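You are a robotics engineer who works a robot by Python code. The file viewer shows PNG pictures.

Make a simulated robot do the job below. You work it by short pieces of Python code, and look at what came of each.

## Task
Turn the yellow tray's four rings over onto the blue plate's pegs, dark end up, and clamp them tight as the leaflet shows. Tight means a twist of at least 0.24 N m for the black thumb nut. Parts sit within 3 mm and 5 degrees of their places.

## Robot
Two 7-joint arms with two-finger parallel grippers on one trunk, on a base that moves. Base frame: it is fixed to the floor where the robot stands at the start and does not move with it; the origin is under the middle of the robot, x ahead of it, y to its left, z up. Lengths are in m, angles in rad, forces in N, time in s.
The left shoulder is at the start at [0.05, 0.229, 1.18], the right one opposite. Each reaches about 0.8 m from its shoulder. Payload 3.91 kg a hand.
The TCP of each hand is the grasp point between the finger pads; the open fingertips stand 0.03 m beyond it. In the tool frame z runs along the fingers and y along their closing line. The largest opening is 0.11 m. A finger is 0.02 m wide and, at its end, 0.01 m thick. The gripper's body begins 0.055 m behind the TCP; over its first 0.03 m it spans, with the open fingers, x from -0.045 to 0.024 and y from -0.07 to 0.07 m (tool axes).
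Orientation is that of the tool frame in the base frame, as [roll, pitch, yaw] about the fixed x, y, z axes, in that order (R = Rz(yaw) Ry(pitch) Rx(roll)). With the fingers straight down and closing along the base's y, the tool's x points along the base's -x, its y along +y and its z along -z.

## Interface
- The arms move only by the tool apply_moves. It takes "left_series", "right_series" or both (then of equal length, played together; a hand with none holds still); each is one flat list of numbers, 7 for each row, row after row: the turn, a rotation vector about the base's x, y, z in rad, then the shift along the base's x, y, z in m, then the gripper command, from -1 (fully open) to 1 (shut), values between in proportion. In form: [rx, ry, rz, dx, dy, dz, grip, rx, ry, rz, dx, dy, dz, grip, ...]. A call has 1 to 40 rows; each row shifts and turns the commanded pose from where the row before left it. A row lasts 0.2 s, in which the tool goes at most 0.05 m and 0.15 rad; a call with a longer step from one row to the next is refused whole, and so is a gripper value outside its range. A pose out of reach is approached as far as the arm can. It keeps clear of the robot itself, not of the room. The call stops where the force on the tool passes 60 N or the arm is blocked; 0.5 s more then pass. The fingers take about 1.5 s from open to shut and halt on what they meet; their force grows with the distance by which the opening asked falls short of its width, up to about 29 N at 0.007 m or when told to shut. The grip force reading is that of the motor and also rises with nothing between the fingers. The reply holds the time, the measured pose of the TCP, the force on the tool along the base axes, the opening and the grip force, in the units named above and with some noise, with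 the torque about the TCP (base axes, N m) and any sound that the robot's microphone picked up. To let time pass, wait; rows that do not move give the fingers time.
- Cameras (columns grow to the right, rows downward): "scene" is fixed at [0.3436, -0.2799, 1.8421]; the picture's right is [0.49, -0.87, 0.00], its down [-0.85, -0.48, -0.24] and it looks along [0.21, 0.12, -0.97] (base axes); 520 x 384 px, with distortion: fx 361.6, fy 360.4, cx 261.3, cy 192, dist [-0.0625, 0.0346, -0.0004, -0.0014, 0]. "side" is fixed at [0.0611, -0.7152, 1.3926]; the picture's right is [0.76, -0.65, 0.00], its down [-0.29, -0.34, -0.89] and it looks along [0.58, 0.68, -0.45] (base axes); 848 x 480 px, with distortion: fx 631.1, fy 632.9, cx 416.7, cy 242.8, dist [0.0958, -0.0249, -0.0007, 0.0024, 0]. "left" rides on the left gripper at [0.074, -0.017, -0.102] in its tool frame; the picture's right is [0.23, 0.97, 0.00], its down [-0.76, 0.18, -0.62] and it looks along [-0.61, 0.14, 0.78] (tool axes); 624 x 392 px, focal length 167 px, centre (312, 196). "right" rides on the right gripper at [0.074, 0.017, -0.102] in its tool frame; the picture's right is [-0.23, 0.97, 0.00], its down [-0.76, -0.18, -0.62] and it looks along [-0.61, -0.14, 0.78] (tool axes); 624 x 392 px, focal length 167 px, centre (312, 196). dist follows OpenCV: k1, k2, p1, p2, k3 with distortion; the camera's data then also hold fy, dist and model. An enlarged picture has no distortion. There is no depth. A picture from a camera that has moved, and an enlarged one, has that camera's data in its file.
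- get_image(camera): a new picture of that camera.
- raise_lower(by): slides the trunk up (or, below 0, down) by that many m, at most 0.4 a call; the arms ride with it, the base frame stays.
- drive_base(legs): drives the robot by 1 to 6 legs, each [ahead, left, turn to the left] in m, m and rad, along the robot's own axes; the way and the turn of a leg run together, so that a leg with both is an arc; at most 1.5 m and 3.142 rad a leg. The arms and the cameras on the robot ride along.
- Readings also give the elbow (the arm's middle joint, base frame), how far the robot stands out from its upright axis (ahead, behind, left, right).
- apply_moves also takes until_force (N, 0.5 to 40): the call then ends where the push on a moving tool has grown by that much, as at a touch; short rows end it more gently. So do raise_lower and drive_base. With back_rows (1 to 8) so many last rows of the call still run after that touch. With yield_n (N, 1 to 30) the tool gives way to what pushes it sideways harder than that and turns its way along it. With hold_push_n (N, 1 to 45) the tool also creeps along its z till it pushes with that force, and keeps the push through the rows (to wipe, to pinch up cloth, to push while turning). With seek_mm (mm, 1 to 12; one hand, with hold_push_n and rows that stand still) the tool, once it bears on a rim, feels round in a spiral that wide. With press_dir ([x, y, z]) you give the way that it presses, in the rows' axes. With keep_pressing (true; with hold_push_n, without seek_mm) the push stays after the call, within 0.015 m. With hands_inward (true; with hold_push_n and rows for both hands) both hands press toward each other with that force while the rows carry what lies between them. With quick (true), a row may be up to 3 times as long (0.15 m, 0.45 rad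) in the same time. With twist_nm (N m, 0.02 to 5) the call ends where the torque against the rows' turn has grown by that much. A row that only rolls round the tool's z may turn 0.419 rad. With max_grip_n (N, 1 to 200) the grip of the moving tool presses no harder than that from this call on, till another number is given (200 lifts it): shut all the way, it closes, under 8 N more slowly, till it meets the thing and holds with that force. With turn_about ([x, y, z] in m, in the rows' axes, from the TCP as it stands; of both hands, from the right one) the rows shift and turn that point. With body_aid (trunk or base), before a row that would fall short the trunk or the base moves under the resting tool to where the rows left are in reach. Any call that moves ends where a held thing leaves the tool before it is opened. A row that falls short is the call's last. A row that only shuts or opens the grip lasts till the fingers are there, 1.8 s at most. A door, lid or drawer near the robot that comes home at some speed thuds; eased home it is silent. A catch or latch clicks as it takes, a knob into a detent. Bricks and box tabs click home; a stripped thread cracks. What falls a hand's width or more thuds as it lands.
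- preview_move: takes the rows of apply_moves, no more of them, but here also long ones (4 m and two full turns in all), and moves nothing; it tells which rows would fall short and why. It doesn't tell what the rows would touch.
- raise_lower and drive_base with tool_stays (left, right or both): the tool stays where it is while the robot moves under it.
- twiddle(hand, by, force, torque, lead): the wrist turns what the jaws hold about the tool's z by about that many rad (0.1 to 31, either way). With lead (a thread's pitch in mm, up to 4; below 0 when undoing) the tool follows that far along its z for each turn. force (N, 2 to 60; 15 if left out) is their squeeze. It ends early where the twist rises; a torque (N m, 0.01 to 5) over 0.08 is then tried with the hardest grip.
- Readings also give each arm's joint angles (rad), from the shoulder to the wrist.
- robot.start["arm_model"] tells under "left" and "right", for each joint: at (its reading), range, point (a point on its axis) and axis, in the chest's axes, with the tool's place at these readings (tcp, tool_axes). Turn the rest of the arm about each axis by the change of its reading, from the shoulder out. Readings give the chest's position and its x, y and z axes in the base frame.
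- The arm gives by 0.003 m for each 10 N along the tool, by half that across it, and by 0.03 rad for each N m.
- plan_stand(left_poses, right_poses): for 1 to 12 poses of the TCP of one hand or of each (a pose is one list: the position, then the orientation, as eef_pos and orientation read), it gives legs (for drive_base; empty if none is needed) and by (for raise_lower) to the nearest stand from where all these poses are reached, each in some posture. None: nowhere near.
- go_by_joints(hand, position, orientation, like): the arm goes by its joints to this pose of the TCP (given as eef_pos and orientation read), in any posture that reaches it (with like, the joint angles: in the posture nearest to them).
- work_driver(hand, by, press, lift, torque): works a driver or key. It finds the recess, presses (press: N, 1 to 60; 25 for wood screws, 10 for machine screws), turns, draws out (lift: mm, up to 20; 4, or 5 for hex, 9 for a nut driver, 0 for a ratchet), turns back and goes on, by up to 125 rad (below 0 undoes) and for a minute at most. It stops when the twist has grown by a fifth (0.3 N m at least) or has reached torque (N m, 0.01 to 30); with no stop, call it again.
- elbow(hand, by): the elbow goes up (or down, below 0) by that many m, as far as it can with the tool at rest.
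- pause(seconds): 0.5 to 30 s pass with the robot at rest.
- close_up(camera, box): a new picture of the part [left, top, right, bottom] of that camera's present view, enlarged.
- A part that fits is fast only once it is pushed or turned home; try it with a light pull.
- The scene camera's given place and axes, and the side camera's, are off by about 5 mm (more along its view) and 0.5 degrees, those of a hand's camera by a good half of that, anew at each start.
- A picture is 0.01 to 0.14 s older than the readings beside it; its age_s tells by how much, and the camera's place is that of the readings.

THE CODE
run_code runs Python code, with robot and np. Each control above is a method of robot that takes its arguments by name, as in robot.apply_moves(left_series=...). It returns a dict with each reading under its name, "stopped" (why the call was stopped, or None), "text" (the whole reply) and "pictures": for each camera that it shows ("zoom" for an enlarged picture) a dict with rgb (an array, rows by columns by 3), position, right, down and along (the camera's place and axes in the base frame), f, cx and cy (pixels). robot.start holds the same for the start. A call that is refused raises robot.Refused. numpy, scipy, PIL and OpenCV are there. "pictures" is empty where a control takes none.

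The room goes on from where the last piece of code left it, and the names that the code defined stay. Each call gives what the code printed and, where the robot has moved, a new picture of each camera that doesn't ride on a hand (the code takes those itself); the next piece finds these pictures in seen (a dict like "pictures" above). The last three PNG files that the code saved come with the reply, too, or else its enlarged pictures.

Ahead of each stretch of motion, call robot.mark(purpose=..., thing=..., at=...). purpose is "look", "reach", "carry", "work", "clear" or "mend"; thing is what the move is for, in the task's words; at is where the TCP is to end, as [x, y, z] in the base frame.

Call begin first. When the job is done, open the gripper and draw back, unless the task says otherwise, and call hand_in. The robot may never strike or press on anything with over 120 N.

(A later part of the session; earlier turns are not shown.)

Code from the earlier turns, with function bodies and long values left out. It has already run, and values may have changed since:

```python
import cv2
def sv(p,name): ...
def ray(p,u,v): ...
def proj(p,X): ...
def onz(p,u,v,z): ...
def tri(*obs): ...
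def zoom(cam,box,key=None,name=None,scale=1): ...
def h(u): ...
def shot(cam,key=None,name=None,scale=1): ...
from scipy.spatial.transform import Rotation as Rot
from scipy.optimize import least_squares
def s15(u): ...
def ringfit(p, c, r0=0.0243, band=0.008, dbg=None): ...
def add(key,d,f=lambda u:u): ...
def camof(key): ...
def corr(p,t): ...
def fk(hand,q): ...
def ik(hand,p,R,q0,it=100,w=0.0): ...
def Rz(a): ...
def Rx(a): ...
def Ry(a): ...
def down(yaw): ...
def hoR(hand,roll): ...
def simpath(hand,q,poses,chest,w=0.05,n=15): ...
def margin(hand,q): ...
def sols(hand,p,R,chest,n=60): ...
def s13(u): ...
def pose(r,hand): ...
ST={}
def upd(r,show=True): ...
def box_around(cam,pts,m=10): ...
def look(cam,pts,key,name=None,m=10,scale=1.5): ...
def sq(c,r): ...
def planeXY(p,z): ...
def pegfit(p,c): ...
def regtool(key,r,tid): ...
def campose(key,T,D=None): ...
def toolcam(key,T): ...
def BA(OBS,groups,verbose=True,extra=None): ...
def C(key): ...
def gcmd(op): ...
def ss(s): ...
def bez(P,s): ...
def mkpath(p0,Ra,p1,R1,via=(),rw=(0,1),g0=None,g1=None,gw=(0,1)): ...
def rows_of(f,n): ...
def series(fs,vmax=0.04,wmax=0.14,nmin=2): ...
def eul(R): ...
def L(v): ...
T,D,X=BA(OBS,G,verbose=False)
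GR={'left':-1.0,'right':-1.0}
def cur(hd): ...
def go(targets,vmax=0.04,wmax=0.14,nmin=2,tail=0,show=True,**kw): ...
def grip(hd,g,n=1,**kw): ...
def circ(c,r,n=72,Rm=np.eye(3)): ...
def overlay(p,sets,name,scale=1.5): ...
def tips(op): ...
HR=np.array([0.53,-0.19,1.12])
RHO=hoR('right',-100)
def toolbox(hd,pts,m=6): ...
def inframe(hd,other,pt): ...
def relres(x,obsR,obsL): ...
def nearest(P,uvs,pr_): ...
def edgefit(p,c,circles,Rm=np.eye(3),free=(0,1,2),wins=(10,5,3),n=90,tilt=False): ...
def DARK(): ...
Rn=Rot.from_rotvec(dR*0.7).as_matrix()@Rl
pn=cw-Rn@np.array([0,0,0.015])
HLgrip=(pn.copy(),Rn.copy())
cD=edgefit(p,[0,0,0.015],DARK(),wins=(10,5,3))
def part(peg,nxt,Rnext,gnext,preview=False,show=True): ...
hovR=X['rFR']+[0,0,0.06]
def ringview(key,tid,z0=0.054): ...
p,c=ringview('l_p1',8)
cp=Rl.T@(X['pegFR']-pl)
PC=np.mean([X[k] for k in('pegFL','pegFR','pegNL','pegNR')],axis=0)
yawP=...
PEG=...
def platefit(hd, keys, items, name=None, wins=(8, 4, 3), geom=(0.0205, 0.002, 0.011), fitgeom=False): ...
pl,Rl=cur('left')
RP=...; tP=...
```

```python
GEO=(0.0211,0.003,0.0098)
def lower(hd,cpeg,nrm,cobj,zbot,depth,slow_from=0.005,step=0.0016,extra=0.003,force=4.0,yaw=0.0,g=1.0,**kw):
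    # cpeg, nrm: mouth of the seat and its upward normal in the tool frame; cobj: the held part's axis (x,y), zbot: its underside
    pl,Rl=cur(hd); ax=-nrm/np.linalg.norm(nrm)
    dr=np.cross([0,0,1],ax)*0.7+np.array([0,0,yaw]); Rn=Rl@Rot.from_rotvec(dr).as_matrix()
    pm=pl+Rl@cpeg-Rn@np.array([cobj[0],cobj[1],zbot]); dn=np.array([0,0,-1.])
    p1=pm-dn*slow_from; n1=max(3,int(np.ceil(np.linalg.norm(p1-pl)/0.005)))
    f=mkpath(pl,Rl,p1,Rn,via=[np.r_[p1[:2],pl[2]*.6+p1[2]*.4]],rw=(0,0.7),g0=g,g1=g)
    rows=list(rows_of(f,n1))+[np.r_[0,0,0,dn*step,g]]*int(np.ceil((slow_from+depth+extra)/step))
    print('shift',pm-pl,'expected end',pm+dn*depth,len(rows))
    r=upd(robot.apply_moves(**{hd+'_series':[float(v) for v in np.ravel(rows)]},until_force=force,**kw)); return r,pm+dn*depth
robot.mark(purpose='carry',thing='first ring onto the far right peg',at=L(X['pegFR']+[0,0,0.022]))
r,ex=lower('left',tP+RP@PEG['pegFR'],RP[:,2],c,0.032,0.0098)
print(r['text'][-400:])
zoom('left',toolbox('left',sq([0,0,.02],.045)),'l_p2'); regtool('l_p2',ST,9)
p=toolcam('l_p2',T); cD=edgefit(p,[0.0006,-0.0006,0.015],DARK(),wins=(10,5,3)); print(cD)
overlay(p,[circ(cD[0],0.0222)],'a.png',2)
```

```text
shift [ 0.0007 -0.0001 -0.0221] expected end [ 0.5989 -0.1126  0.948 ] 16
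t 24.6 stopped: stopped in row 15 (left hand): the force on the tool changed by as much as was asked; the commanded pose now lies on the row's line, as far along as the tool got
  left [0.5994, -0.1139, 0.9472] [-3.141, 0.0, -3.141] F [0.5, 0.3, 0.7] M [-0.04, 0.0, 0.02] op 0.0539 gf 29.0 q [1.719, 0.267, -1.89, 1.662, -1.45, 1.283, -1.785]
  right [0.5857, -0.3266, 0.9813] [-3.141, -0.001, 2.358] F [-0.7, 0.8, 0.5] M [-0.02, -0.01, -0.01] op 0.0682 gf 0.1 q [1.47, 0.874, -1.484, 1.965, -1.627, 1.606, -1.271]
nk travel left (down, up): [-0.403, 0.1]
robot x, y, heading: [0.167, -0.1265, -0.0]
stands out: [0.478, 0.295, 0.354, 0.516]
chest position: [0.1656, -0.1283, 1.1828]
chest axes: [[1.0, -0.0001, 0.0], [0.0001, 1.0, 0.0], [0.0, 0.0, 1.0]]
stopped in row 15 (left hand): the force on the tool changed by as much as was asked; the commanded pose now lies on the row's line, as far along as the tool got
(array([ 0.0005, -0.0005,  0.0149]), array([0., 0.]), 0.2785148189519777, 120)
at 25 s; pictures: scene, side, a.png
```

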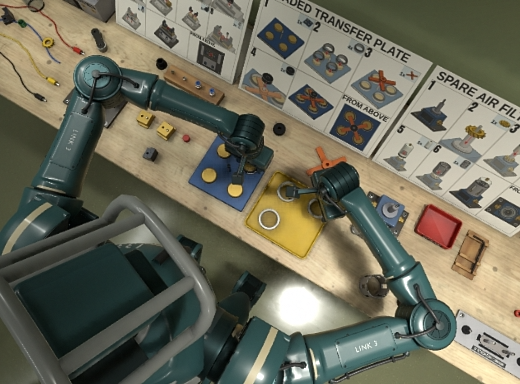

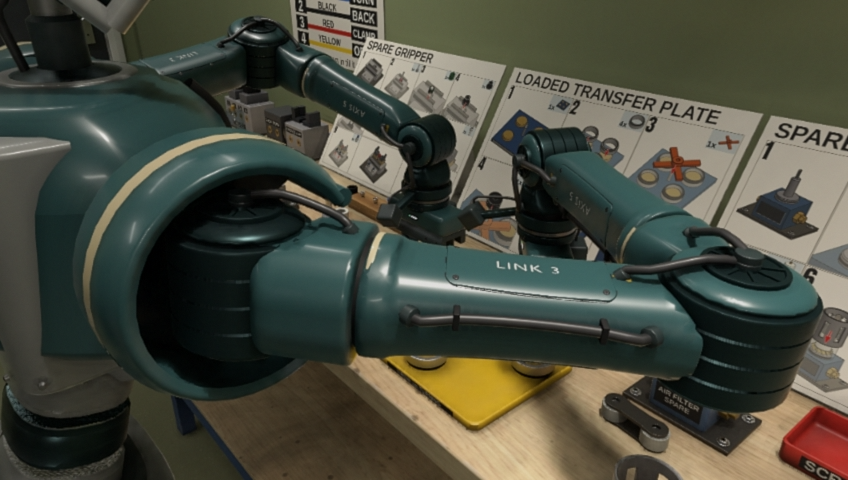

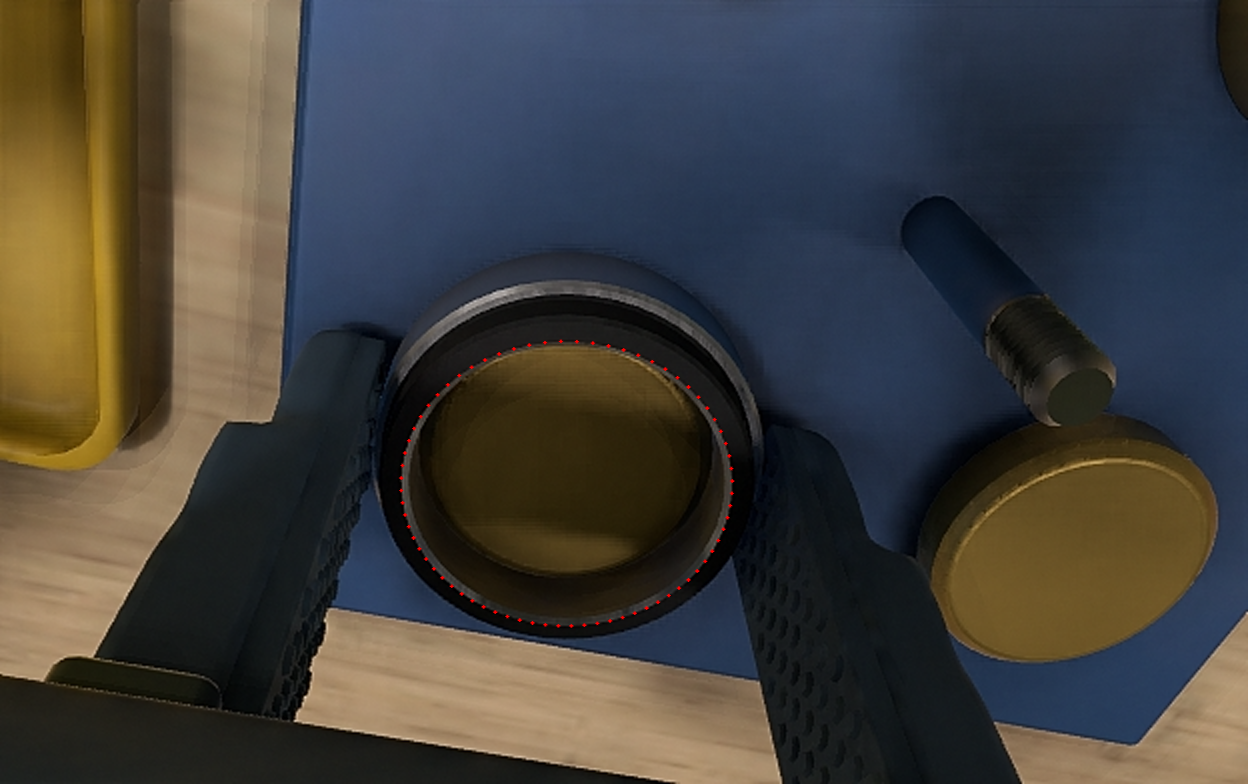

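```python
def lightfit(p,c,free=(0,1,2)):
    im=np.asarray(p['rgb']).astype(np.float32); ch=(im[...,0]-im[...,2])/(im[...,0]+im[...,2]+10)
    q=dict(p); q['rgb']=np.repeat(np.exp(3*np.clip(ch,0,1))[...,None]*100,3,-1)
    return edgefit(q,c,[(0.0269,0,0,360,1),(0.0222,0,0,360,-1)],free=free,wins=(12,6,3))
p=toolcam('r_g2',T); print('check on first grip',lightfit(p,[0,0,0.02]))
def seering(k,key,name='a.png'):
    pr,Rr=cur('right'); c0=Rr.T@(X[k]-pr)
    zoom('right',toolbox('right',sq(c0,.036)),key); regtool(key,ST,key)
    p=toolcam(key,T); f=lightfit(p,c0); print('by readings',c0,'seen',f,'world',pr+Rr@f[0])
    if name: overlay(p,[circ(f[0],0.0269),circ(f[0],0.0222)],name,1.5)
    return f[0]
cr=seering('rFR','r_h2')
```

```text
check on first grip (array([-0.0016, -0.0006,  0.0237]), array([0., 0.]), 0.43721379508887587, 139)
by readings [ 0.0008 -0.0012  0.0608] seen (array([ 0.0013, -0.0017,  0.0607]), array([0., 0.]), 0.7077255601002059, 124) world [ 0.5836 -0.3269  0.9206]
at 25 s; pictures: a.png
```

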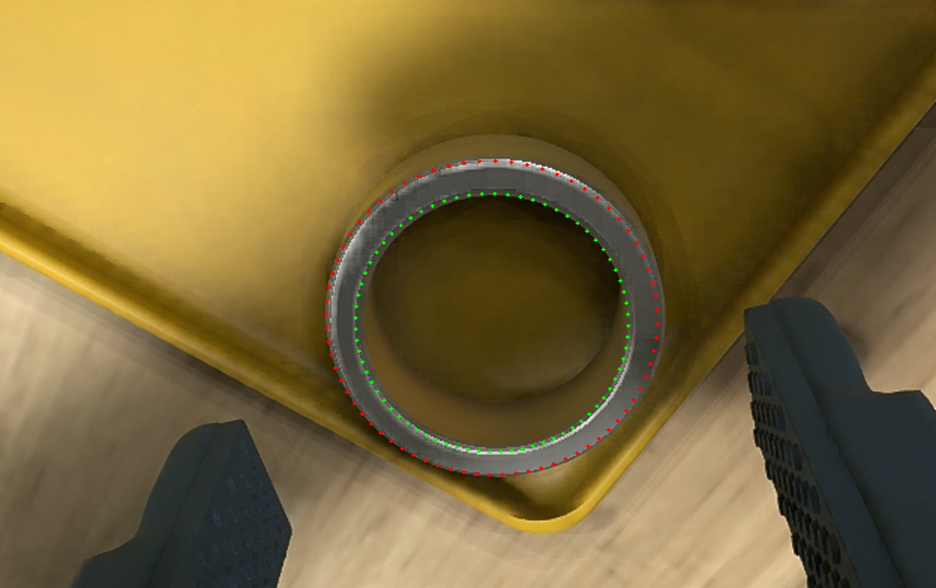

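```python
def release_and_pick(k,cr,zt=0.0205):
    pr,Rr=cur('right'); pl,Rl=cur('left')
    w=0.5*(pr+Rr@cr)+0.5*X[k]; w[2]=X[k][2]; gp=w+[0,0,zt]
    robot.mark(purpose='reach',thing='next ring in the yellow tray',at=L(gp))
    r=go({'right':dict(p=gp,R=down(-45),via=[np.r_[gp[:2],pr[2]-0.015]]),'left':dict(p=pl,g=gcmd(0.072),gw=(0,0.2))},vmax=0.012)
    if r['stopped'] or np.linalg.norm(ST['right_contact_force'])>4: print('check'); return False
    grip('right',1.0); return True
release_and_pick('rFR',cr,0.021)
zoom('right',toolbox('right',sq([0,0,.02],.045)),'r_g3'); p=toolcam('r_g3',T); f=lightfit(p,[0,0,0.021],free=(0,1)); print(f)
overlay(p,[circ(f[0],0.0269),circ(f[0],0.0222),tips(ST['right_opening'])],'a.png',1.5)
zoom('left',toolbox('left',sq([0,0,.02],.045)),'l_p3','b.png',1.5);
```

```text
t 26.6 stopped: None
  left [0.5986, -0.113, 0.9475] [3.134, -0.005, -3.141] F [0.5, -0.5, -0.4] M [0.01, 0.02, 0.04] op 0.0721 gf 0.0 q [1.717, 0.262, -1.892, 1.656, -1.447, 1.288, -1.787]
  right [0.586, -0.3251, 0.942] [3.141, -0.001, 2.358] F [-0.2, -0.2, 1.3] M [0.01, -0.02, 0.01] op 0.0682 gf 0.1 q [1.396, 0.867, -1.522, 1.955, -1.707, 1.534, -1.272]
t 27.7 stopped: None
  left [0.5985, -0.1131, 0.9475] [3.134, -0.005, -3.141] F [0.1, 0.3, 0.2] M [0.01, 0.02, -0.02] op 0.0721 gf 0.0 q [1.717, 0.262, -1.892, 1.656, -1.447, 1.288, -1.787]
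  right [0.586, -0.325, 0.9422] [3.141, -0.001, 2.358] F [0.6, -0.8, 2.5] M [-0.02, 0.06, -0.02] op 0.0541 gf 29.4 q [1.396, 0.867, -1.522, 1.953, -1.707, 1.534, -1.272]
(array([0.    , 0.0003, 0.021 ]), array([0., 0.]), 1.0774904460386663, 141)
at 28 s; pictures: scene, side, a.png, b.png
```

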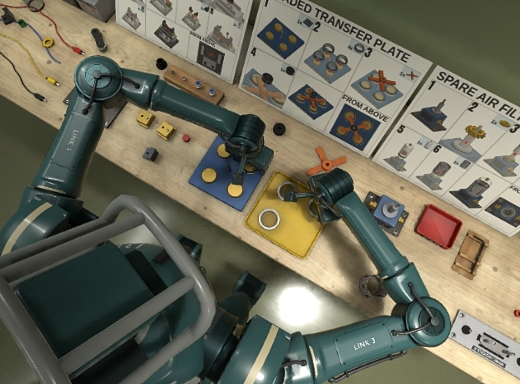

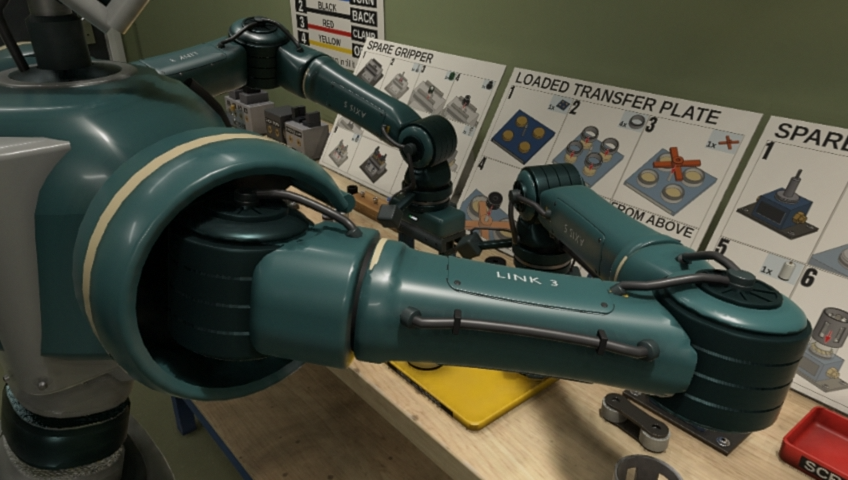

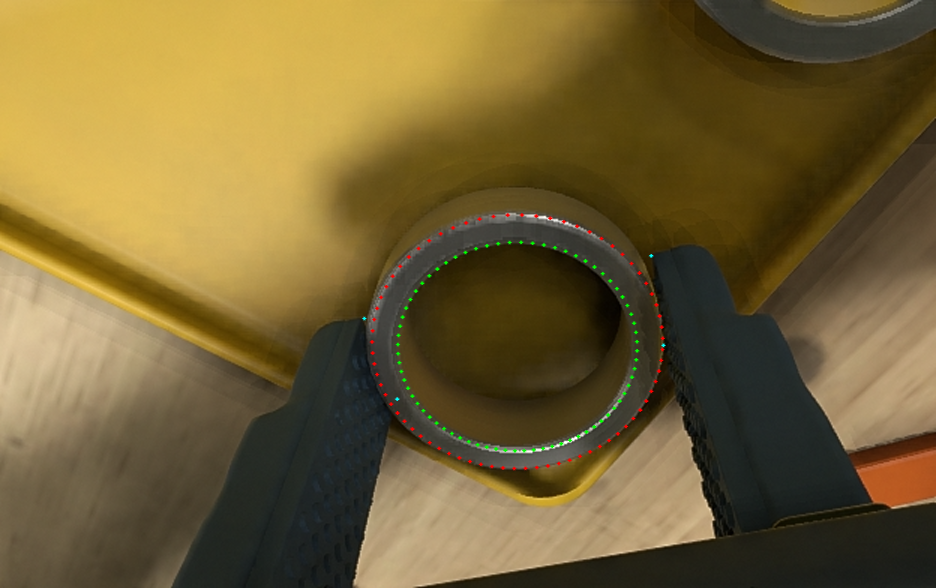

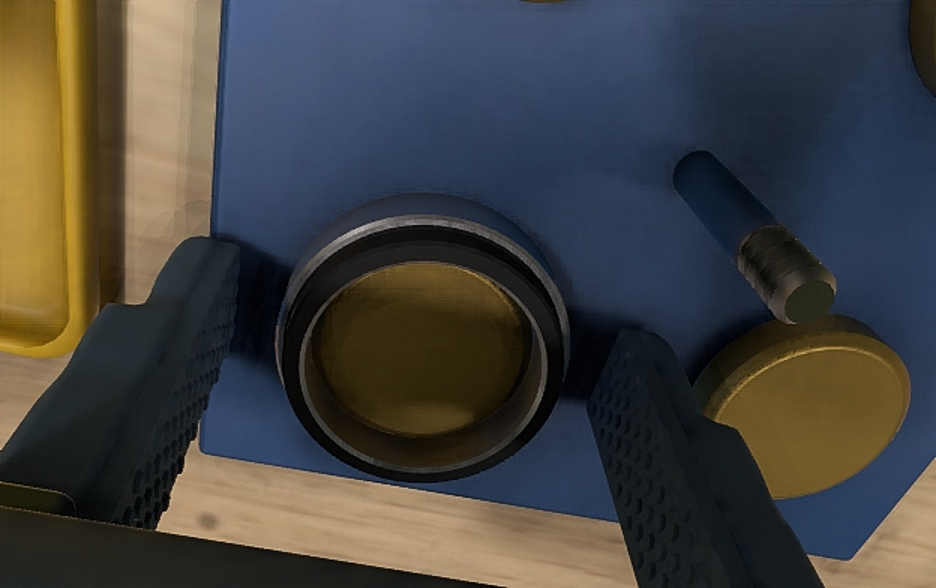

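```python
def meet(tag):
    pl,_=cur('left'); pr,_=cur('right'); pre=HLgrip[0]+[0,0.036,0]
    robot.mark(purpose='carry',thing='ring, turned over from hand to hand',at=L(HR))
    r=go({'right':dict(p=HR,R=RHO,via=[pr+[0,0,0.11],HR+[0,-0.05,0]],rw=(0.15,1),g=1.0),
        'left':dict(p=pre,R=HLgrip[1],via=[pl+[0,0,0.14],pre+[0,0.04,0]],rw=(0.2,0.95))})
    zoom('left',toolbox('left',sq([0,0,.055],.036)),'l_o'+tag); regtool('l_o'+tag,ST,tag)
    c0=inframe('left','right',[0,0,0.0375])[0]
    p=toolcam('l_o'+tag,T); cD=edgefit(p,c0+[0.002,0,0],DARK(),wins=(14,6,3)); print('readings',c0,'seen',cD); c=cD[0]
    overlay(p,[circ(c,0.0252),circ(c,0.0222),circ(c+[0,0,.006],0.0272),circ(c+[0,0,.017],0.0272)],'a.png',1.5)
    return c
cd=meet('2a')
```

```text
t 29.6 stopped: stopped in row 8 (right hand): the held thing left the tool; the commanded pose is now the measured one
  left [0.5852, -0.1071, 1.0354] [-2.987, -0.018, -3.131] F [-0.2, -1.9, 0.0] M [-0.03, 0.06, 0.02] op 0.0721 gf 0.0 q [1.812, 0.422, -1.724, 1.782, -1.314, 1.328, -1.805]
  right [0.5745, -0.3126, 1.0205] [3.084, -0.216, 2.253] F [0.9, 0.1, 0.6] M [0.02, 0.03, 0.0] op 0.0 gf 22.9 q [1.461, 0.918, -1.358, 1.943, -1.403, 1.585, -1.22]
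numpy/_core/fromnumeric.py:3860: RuntimeWarning: Mean of empty slice.
  return _methods._mean(a, axis=axis, dtype=dtype,
numpy/_core/_methods.py:144: RuntimeWarning: invalid value encountered in scalar divide
  ret = ret.dtype.type(ret / rcount)
readings [ 0.0153 -0.1874  0.0816] seen (array([ 0.0173, -0.1874,  0.0816]), array([0., 0.]), nan, 0)
at 30 s; pictures: scene, side, a.png
```

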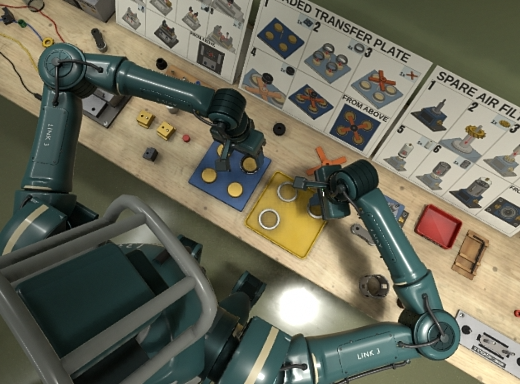

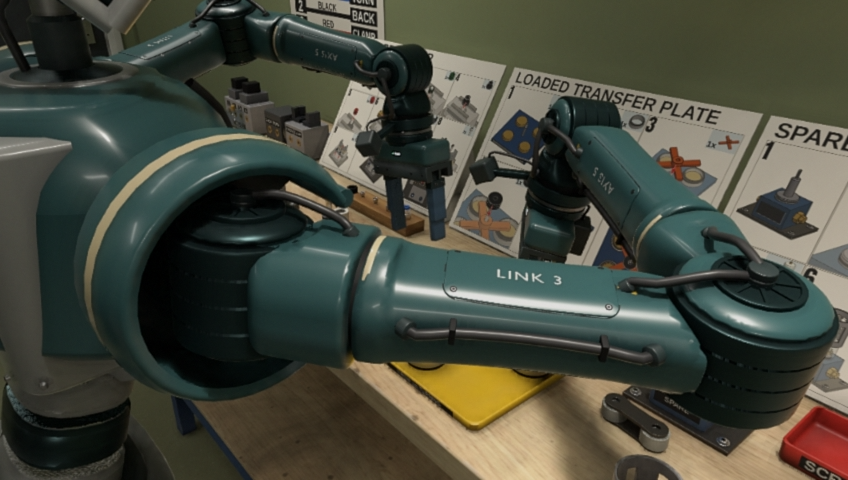

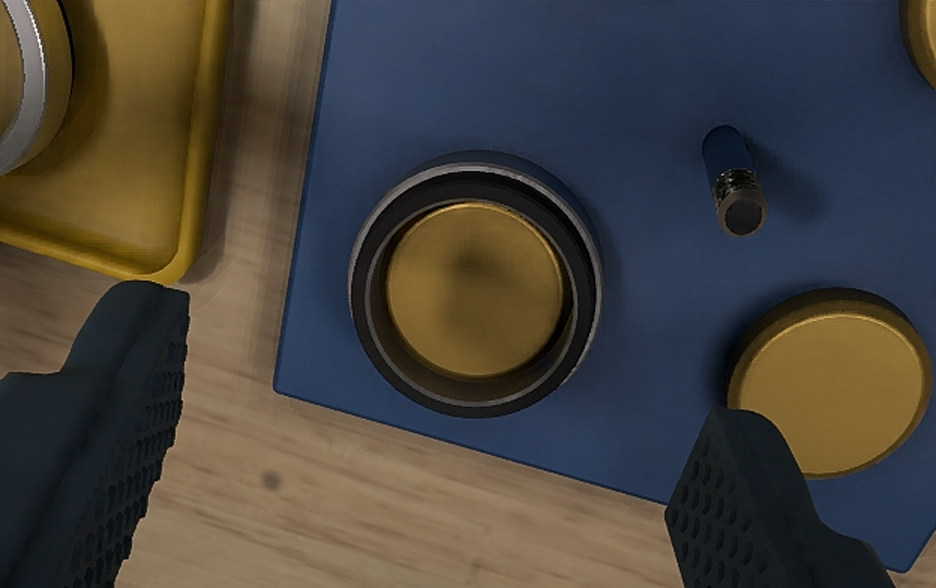

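```python
print(r['text'][-300:] if False else '')
shot('right','r_m1w','a.png',2); regtool('r_m1w',ST,'m1')
look('right',sum([sq(X[k],.045) for k in('rFR','rFL')],[]),'r_m1','b.png',m=6); regtool('r_m1',ST,'m1')
look('left',sum([sq(X[k],.045) for k in('rFR','rFL')],[]),'l_m1','c.png',m=6); regtool('l_m1',ST,'m1')
```

```text
at 30 s; pictures: a.png, b.png, c.png
```

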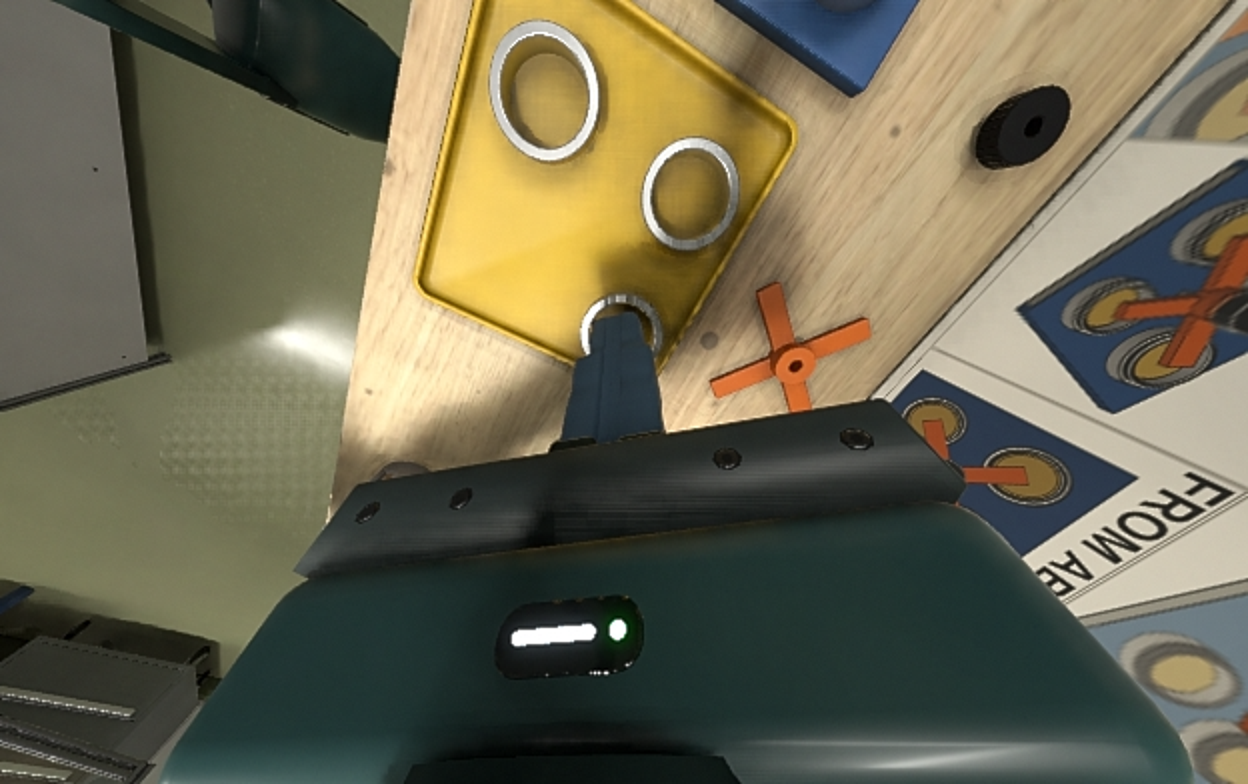

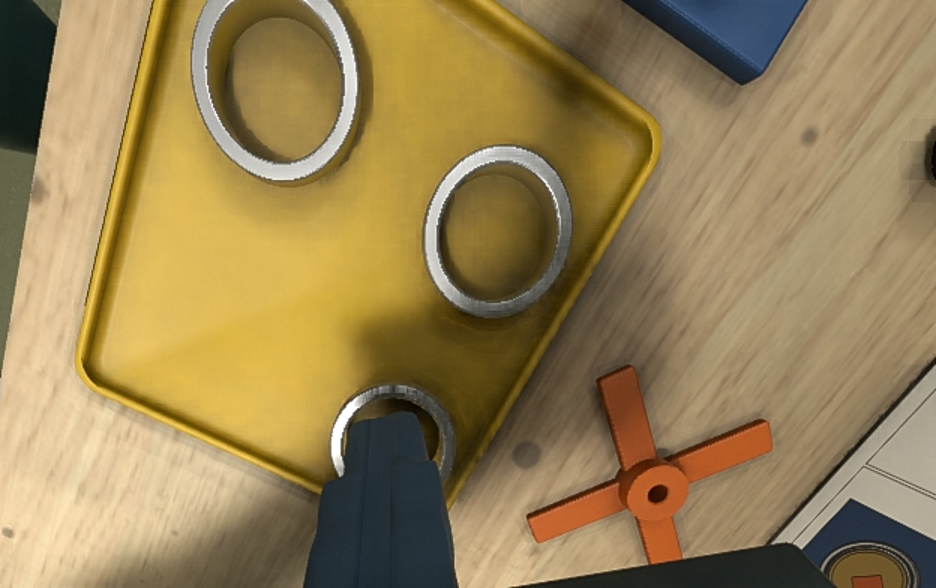

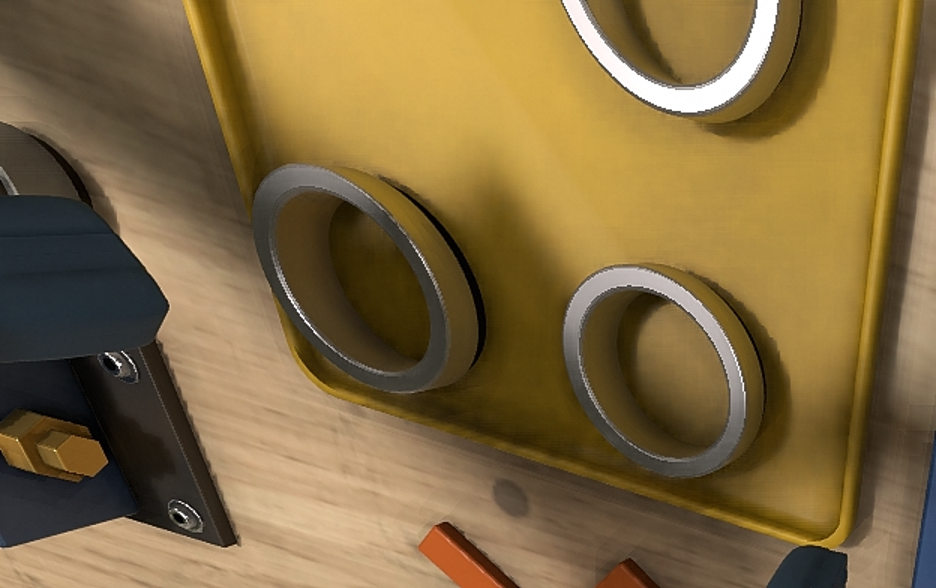

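```python
print({k:v for k,v in ST.items() if 'left' not in k and 'right' not in k})
for key in('l_m1','r_m1'):
    p=C(key)
    for k in('rFL','rFR'):
        f=lightfit(p,X[k],free=(0,1)); print(key,k,f[0],f[0]-X[k],round(f[2],2),f[3])
# depth of grip: compare the two grip pictures and the earlier hand-over
for key in('r_g2','r_g3','r_o1','r_o2'):
    p=toolcam(key,T); print(key,edgefit(p,[0,0,0.021],[(0.0272,0.001,110,250,0),(0.0272,0.011,-55,55,0)],wins=(6,4,3)), lightfit(p,[0,0,.021])[0])
zoom('side',[470,330,590,400],'sd_m1','a.png')
zoom('right',[270,140,350,230],'r_shut','b.png',1.5)
zoom('left',toolbox('left',[inframe('left','right',[a,b,c_])[0] for a in(-.02,.02) for b in(-.02,.02) for c_ in(-.01,.035)]),'l_rfing','c.png',1.5)
```

```text
{'stopped': 'stopped in row 8 (right hand): the held thing left the tool; the commanded pose is now the measured one', 'time_s': 29.6, 'robot x, y, heading': [0.1671, -0.1266, -0.0], 'stands out': [0.477, 0.295, 0.396, 0.529], 'chest position': [0.1656, -0.1284, 1.1828], 'chest axes': [[1.0, -0.0001, 0.0], [0.0001, 1.0, 0.0], [0.0, 0.0, 1.0]], 'arm_model': {'left': {'at': [1.98968, 0.32568, -1.53397, 1.41983, -1.19712, 1.79158, -1.99631], 'range': [[-1.15192, 2.96706], [-0.40143, 2.56563], [-2.56563, 2.56563], [0.03491, 2.51327], [-2.86234, 2.86234], [-2.00713, 2.00713], [-3.00197, 3.00197]], 'point': [[0.05, 0.1646, 0.0], [0.05, 0.229, 0.0], [0.1305, 0.2587, 0.0358], [0.3239, 0.3092, 0.1227], [0.3789, 0.2332, 0.1509], [0.4614, 0.052, 0.1958], [0.4614, 0.052, 0.1408]], 'axis': [[0.0, -1.0, 0.0], [-0.4067, 0.0, 0.9136], [-0.8656, -0.3199, -0.3853], [0.4172, -0.0348, -0.9082], [-0.4041, 0.8879, -0.2197], [0.9101, 0.4143, 0.0002], [-0.0005, 0.0005, 1.0]], 'slides': [False, False, False, False, False, False, False], 'tcp': [0.4615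, 0.0519, 0.0058], 'tool_axes': [[-1.0, -0.0016, -0.0005], [-0.0016, 1.0, -0.0005], [0.0005, -0.0005, -1.0]]}, 'right': {'at': [-0.03683, 2.15984, 0.45396, 1.9148, -0.87685, 1.69559, -2.60316], 'range': [[-1.15192, 2.96706], [-0.40143, 2.56563], [-2.56563, 2.56563], [0.03491, 2.51327], [-2.86234, 2.86234], [-2.00713, 2.00713], [-3.00197, 3.00197]], 'point': [[0.05, -0.1646, 0.0], [0.05, -0.229, 0.0], [0.0519, -0.3063, 0.0516], [0.0746, -0.4819, 0.1787], [0.1628, -0.4469, 0.2034], [0.3365, -0.3429, 0.2288], [0.3365, -0.3429, 0.1738]], 'axis': [[0.0, -1.0, 0.0], [-0.9993, 0.0, 0.0368], [0.0204, -0.8314, 0.5552], [-0.4108, 0.4993, 0.7628], [0.8512, 0.5098, 0.1246], [-0.5139, 0.8579, 0.0002], [0.0001, 0.0003, -1.0]], 'slides': [False, False, False, False, False, False, False], 'tcp': [0.3365, -0.3429, 0.0388], 'tool_axes': [[-1.0, -0.0012, -0.0001], [-0.0012, 1.0, 0.0003], [0.0001, 0.0003, -1.0]]}}}
l_m1 rFL [ 0.5827 -0.2371  0.9205] [-0.0006 -0.0005  0.    ] 0.86 179
l_m1 rFR [ 0.5828 -0.3257  0.9205] [-0.0014  0.0012  0.    ] 0.97 166
r_m1 rFL [ 0.5824 -0.2362  0.9205] [-0.001   0.0003  0.    ] 0.73 180
r_m1 rFR [ 0.5816 -0.3258  0.9205] [-0.0026  0.0011  0.    ] 0.61 122
r_g2 (array([0.0014, 0.0001, 0.0175]), array([0., 0.]), 0.2681628539959282, 62) [-0.0001  0.0004  0.021 ]
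r_g3 (array([0.0016, 0.0003, 0.0181]), array([0., 0.]), 0.18063175666833886, 62) [0.     0.0003 0.0211]
r_o1 (array([0.0015, 0.0002, 0.0175]), array([0., 0.]), 0.2486303043839069, 61) [ 0.0014 -0.0003  0.0188]
r_o2 (array([0.0016, 0.0001, 0.0173]), array([0., 0.]), 0.29335654789043364, 60) [-0.0024 -0.0018  0.0296]
at 30 s; pictures: a.png, b.png, c.png
```

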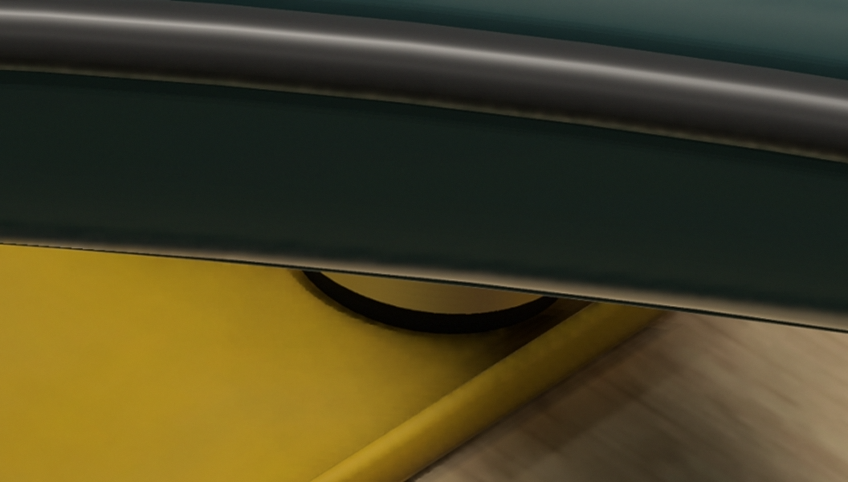

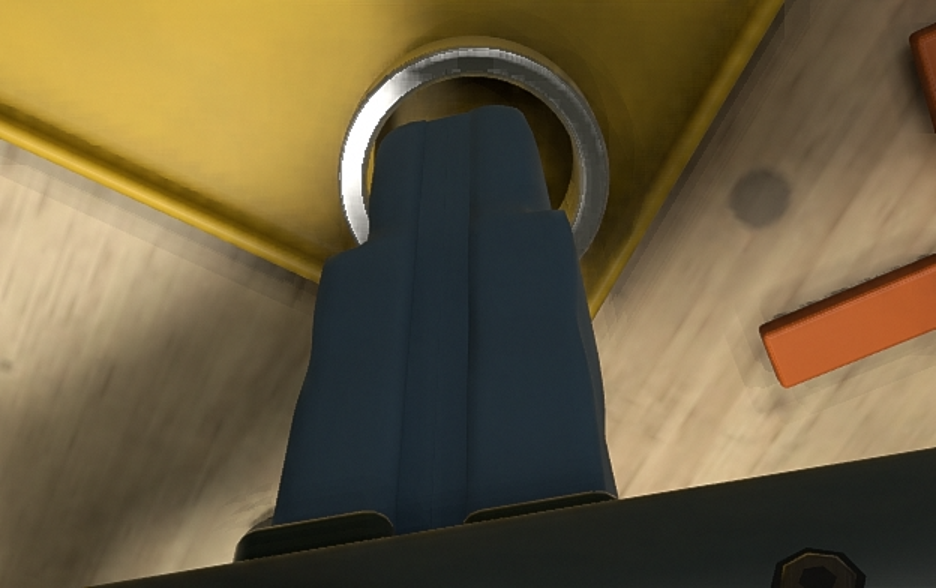

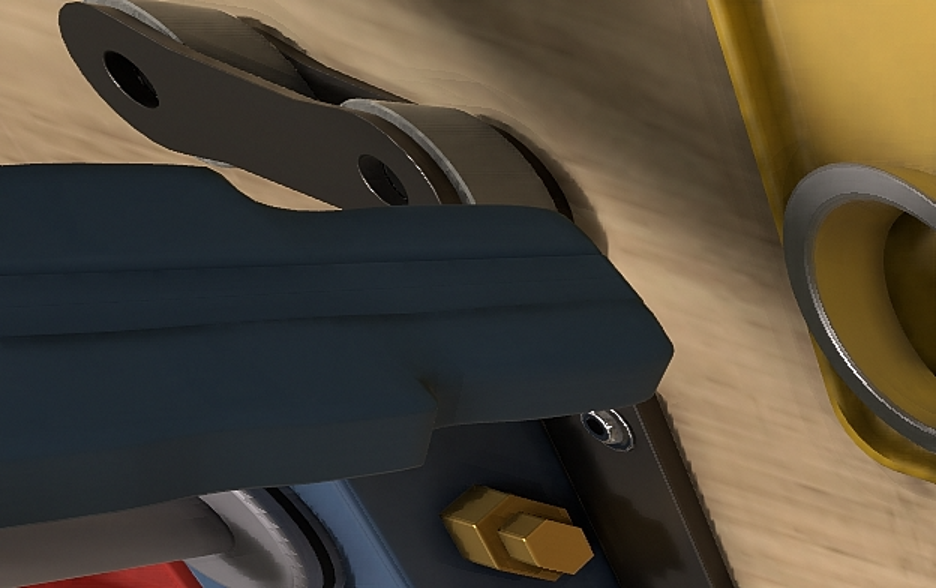

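```python
p=C('r_m1')
def line(a,b,n=60): return np.linspace(a,b,n)
zoom('right',[255,120,385,230],'r_m2'); regtool('r_m2',ST,'m1')
for key,nm in(('r_h2','a.png'),('r_m2','b.png')):
    p=C(key)
    sets=[]
    for d in (0,0.004):
        sets+=[line([0.6235-d,-0.25,0.9085],[0.6215-d,-0.36,0.9085]),line([0.50,-0.3622+d,0.9085],[0.62,-0.3650+d,0.9085])]
    overlay(p,sets,nm,2)
p=C('r_h2')
for uv in [(0,200),(0,228),(200,310),(200,338),(936,133),(936,168),(750,322),(750,358)]: print(uv,onz(p,s15(uv[0]),s15(uv[1]),0.9075))
print(lightfit(p,X['rFR'],free=(0,1)))
```

```text
(0, 200) [ 0.5074 -0.355   0.9075]
(0, 228) [ 0.5086 -0.3596  0.9075]
(200, 310) [ 0.5419 -0.3555  0.9075]
(200, 338) [ 0.5439 -0.3604  0.9075]
(936, 133) [ 0.6292 -0.2669  0.9075]
(936, 168) [ 0.6331 -0.2707  0.9075]
(750, 322) [ 0.6246 -0.3066  0.9075]
(750, 358) [ 0.629  -0.3119  0.9075]
(array([ 0.5842, -0.3272,  0.9205]), array([0., 0.]), 0.8677875372316772, 128)
at 30 s; pictures: a.png, b.png
```

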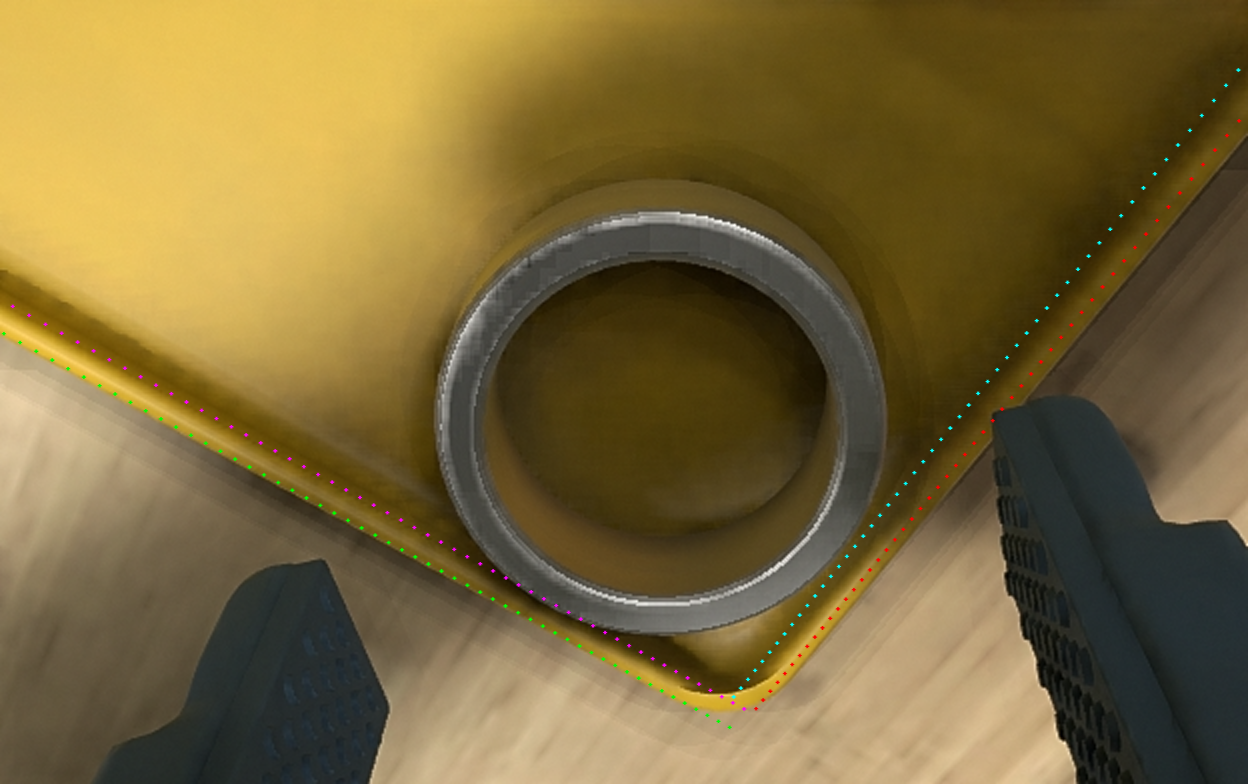

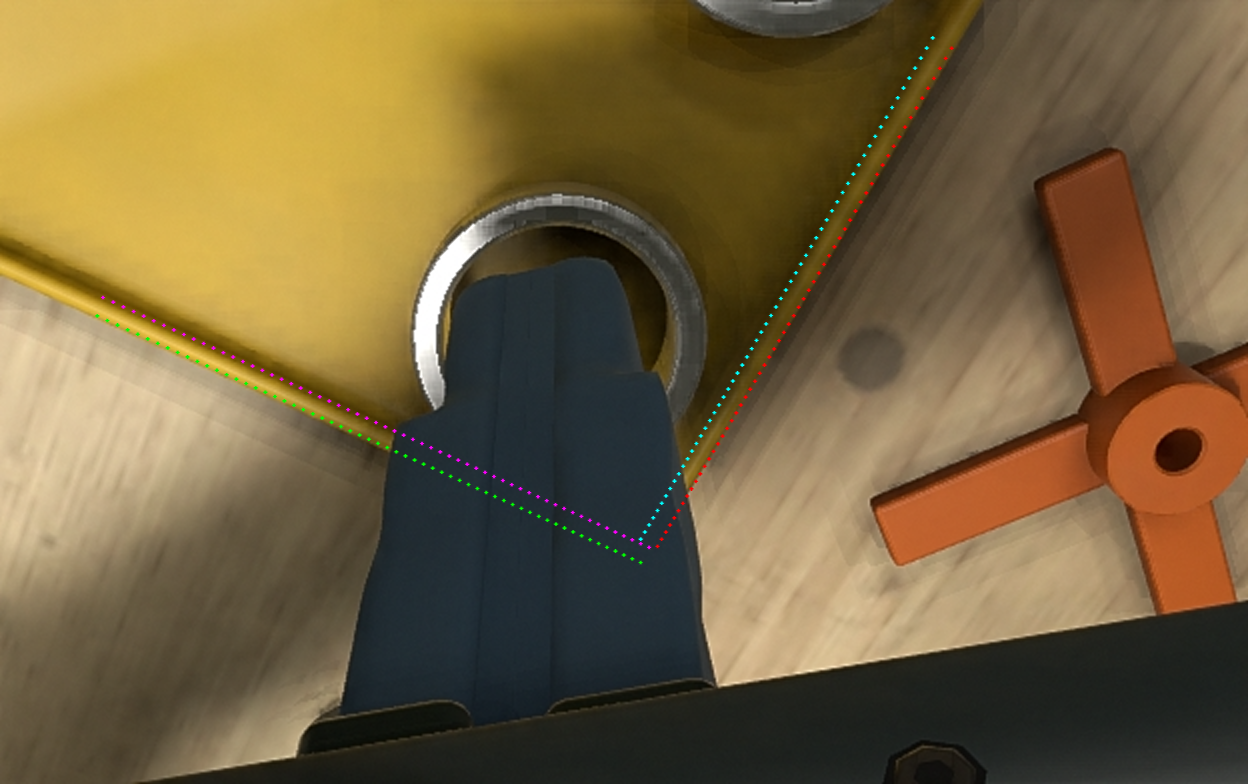

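```python
GR['right']=1.0; GR['left']=gcmd(0.072)
X['rFR']=np.array([0.5828,-0.3257,0.9205])
Rg=down(-48); gp=X['rFR']+Rg[:,0]*0.003+[0,0,0.0178]
robot.mark(purpose='mend',thing='second ring, slipped back into the yellow tray',at=L(gp))
go({'right':dict(p=gp+[0,0,0.027],R=Rg,g=gcmd(0.061),gw=(0,0.01),via=[gp+[0,0,0.07]],rw=(0,0.8))},vmax=0.012)
pr,Rr=cur('right'); c0=Rr.T@(X['rFR']-pr)
zoom('right',toolbox('right',sq(c0,.04)),'r_h3'); p=toolcam('r_h3',T); f=lightfit(p,c0,free=(0,1)); print(c0,f)
overlay(p,[circ(f[0],0.0269),circ(f[0],0.0222)],'a.png',1.5)
```

```text
t 31.3 stopped: None
  left [0.5853, -0.1069, 1.0353] [-2.988, -0.018, -3.131] F [-0.1, -0.8, -0.6] M [-0.03, 0.02, 0.0] op 0.0721 gf 0.1 q [1.812, 0.422, -1.724, 1.782, -1.314, 1.328, -1.805]
  right [0.5823, -0.3217, 0.9657] [-3.141, -0.006, 2.31] F [-0.9, -0.9, -0.1] M [0.0, -0.03, 0.01] op 0.0608 gf 0.2 q [1.417, 0.866, -1.473, 1.976, -1.665, 1.59, -1.206]
[-0.0036 -0.0023  0.0452] (array([-0.0036, -0.0025,  0.0452]), array([0., 0.]), 1.0554533253253884, 142)
at 31 s; pictures: scene, side, a.png
```

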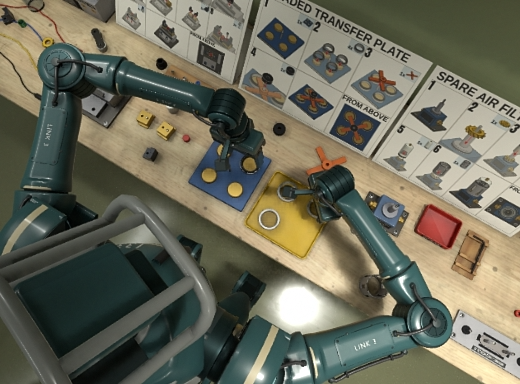

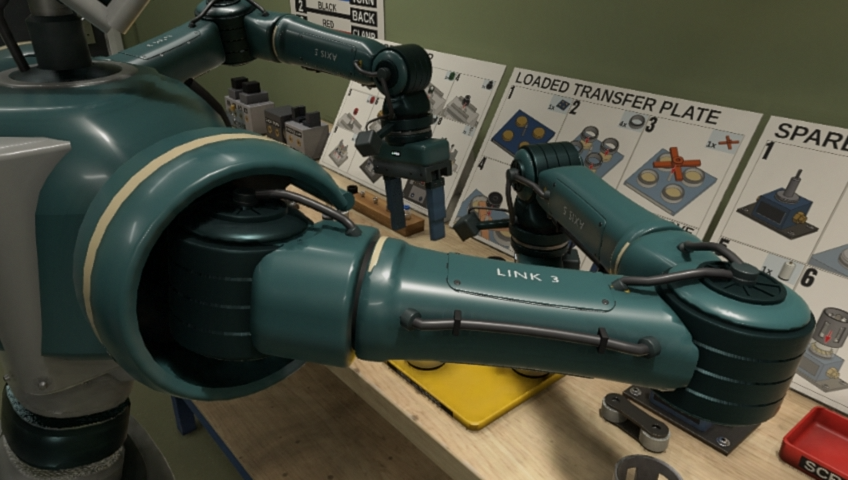

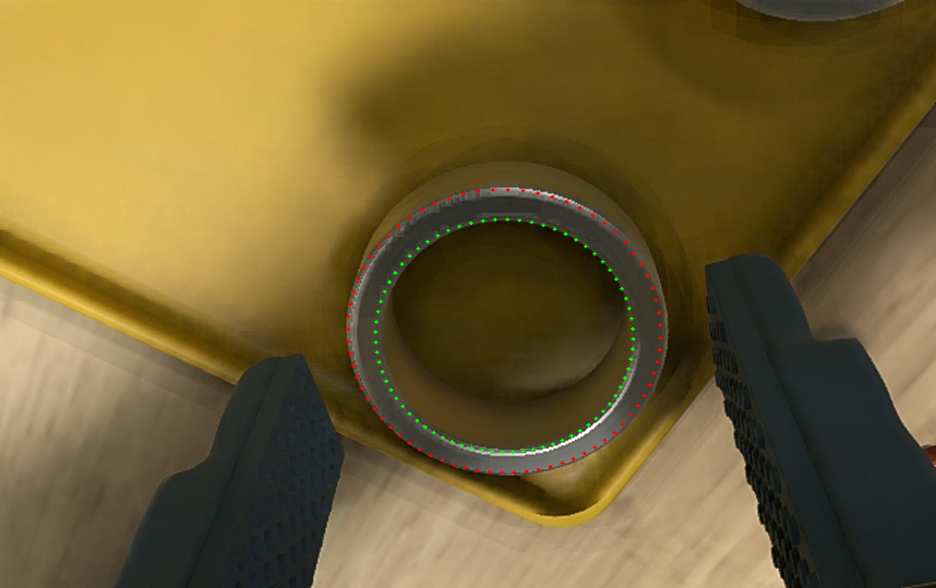

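```python
tgt=gp-Rg[:,1]*0.0008
r=go({'right':dict(p=tgt,R=Rg,via=[np.r_[tgt[:2],pr[2]-0.004],np.r_[tgt[:2],pr[2]-0.014]])},vmax=0.004,until_force=3.5)
pr,Rr=cur('right'); c0=Rr.T@(X['rFR']-pr)
zoom('right',toolbox('right',sq([0,0,.02],.045)),'r_g4'); p=toolcam('r_g4',T); f=lightfit(p,c0,free=(0,1)); print(c0,f)
overlay(p,[circ(f[0],0.0269),circ(f[0],0.0222)],'a.png',1.5)
if not r['stopped']:
    grip('right',1.0)
    zoom('right',toolbox('right',sq([0,0,.02],.045)),'r_g5','b.png',1.5)
    print(edgefit(toolcam('r_g5',T),[-0.002,0,0.016],[(0.0272,0.001,110,250,0),(0.0272,0.011,-55,55,0)],wins=(8,4,3)))
```

```text
t 34.0 stopped: stopped in row 10 (right hand): the force on the tool changed by as much as was asked; the commanded pose now lies on the row's line, as far along as the tool got
  left [0.5852, -0.1068, 1.0353] [-2.988, -0.018, -3.131] F [0.6, 0.2, 0.5] M [-0.03, -0.02, -0.02] op 0.0721 gf 0.0 q [1.812, 0.422, -1.724, 1.782, -1.314, 1.328, -1.805]
  right [0.5794, -0.3253, 0.9425] [-3.14, 0.002, 2.302] F [1.2, 0.5, 0.1] M [-0.04, 0.01, -0.01] op 0.0608 gf 0.1 q [1.372, 0.876, -1.497, 1.979, -1.721, 1.552, -1.199]
[-0.0025  0.0023  0.022 ] (array([-0.0026,  0.0021,  0.022 ]), array([0., 0.]), 0.9263336623345517, 146)
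at 34 s; pictures: scene, side, a.png
```

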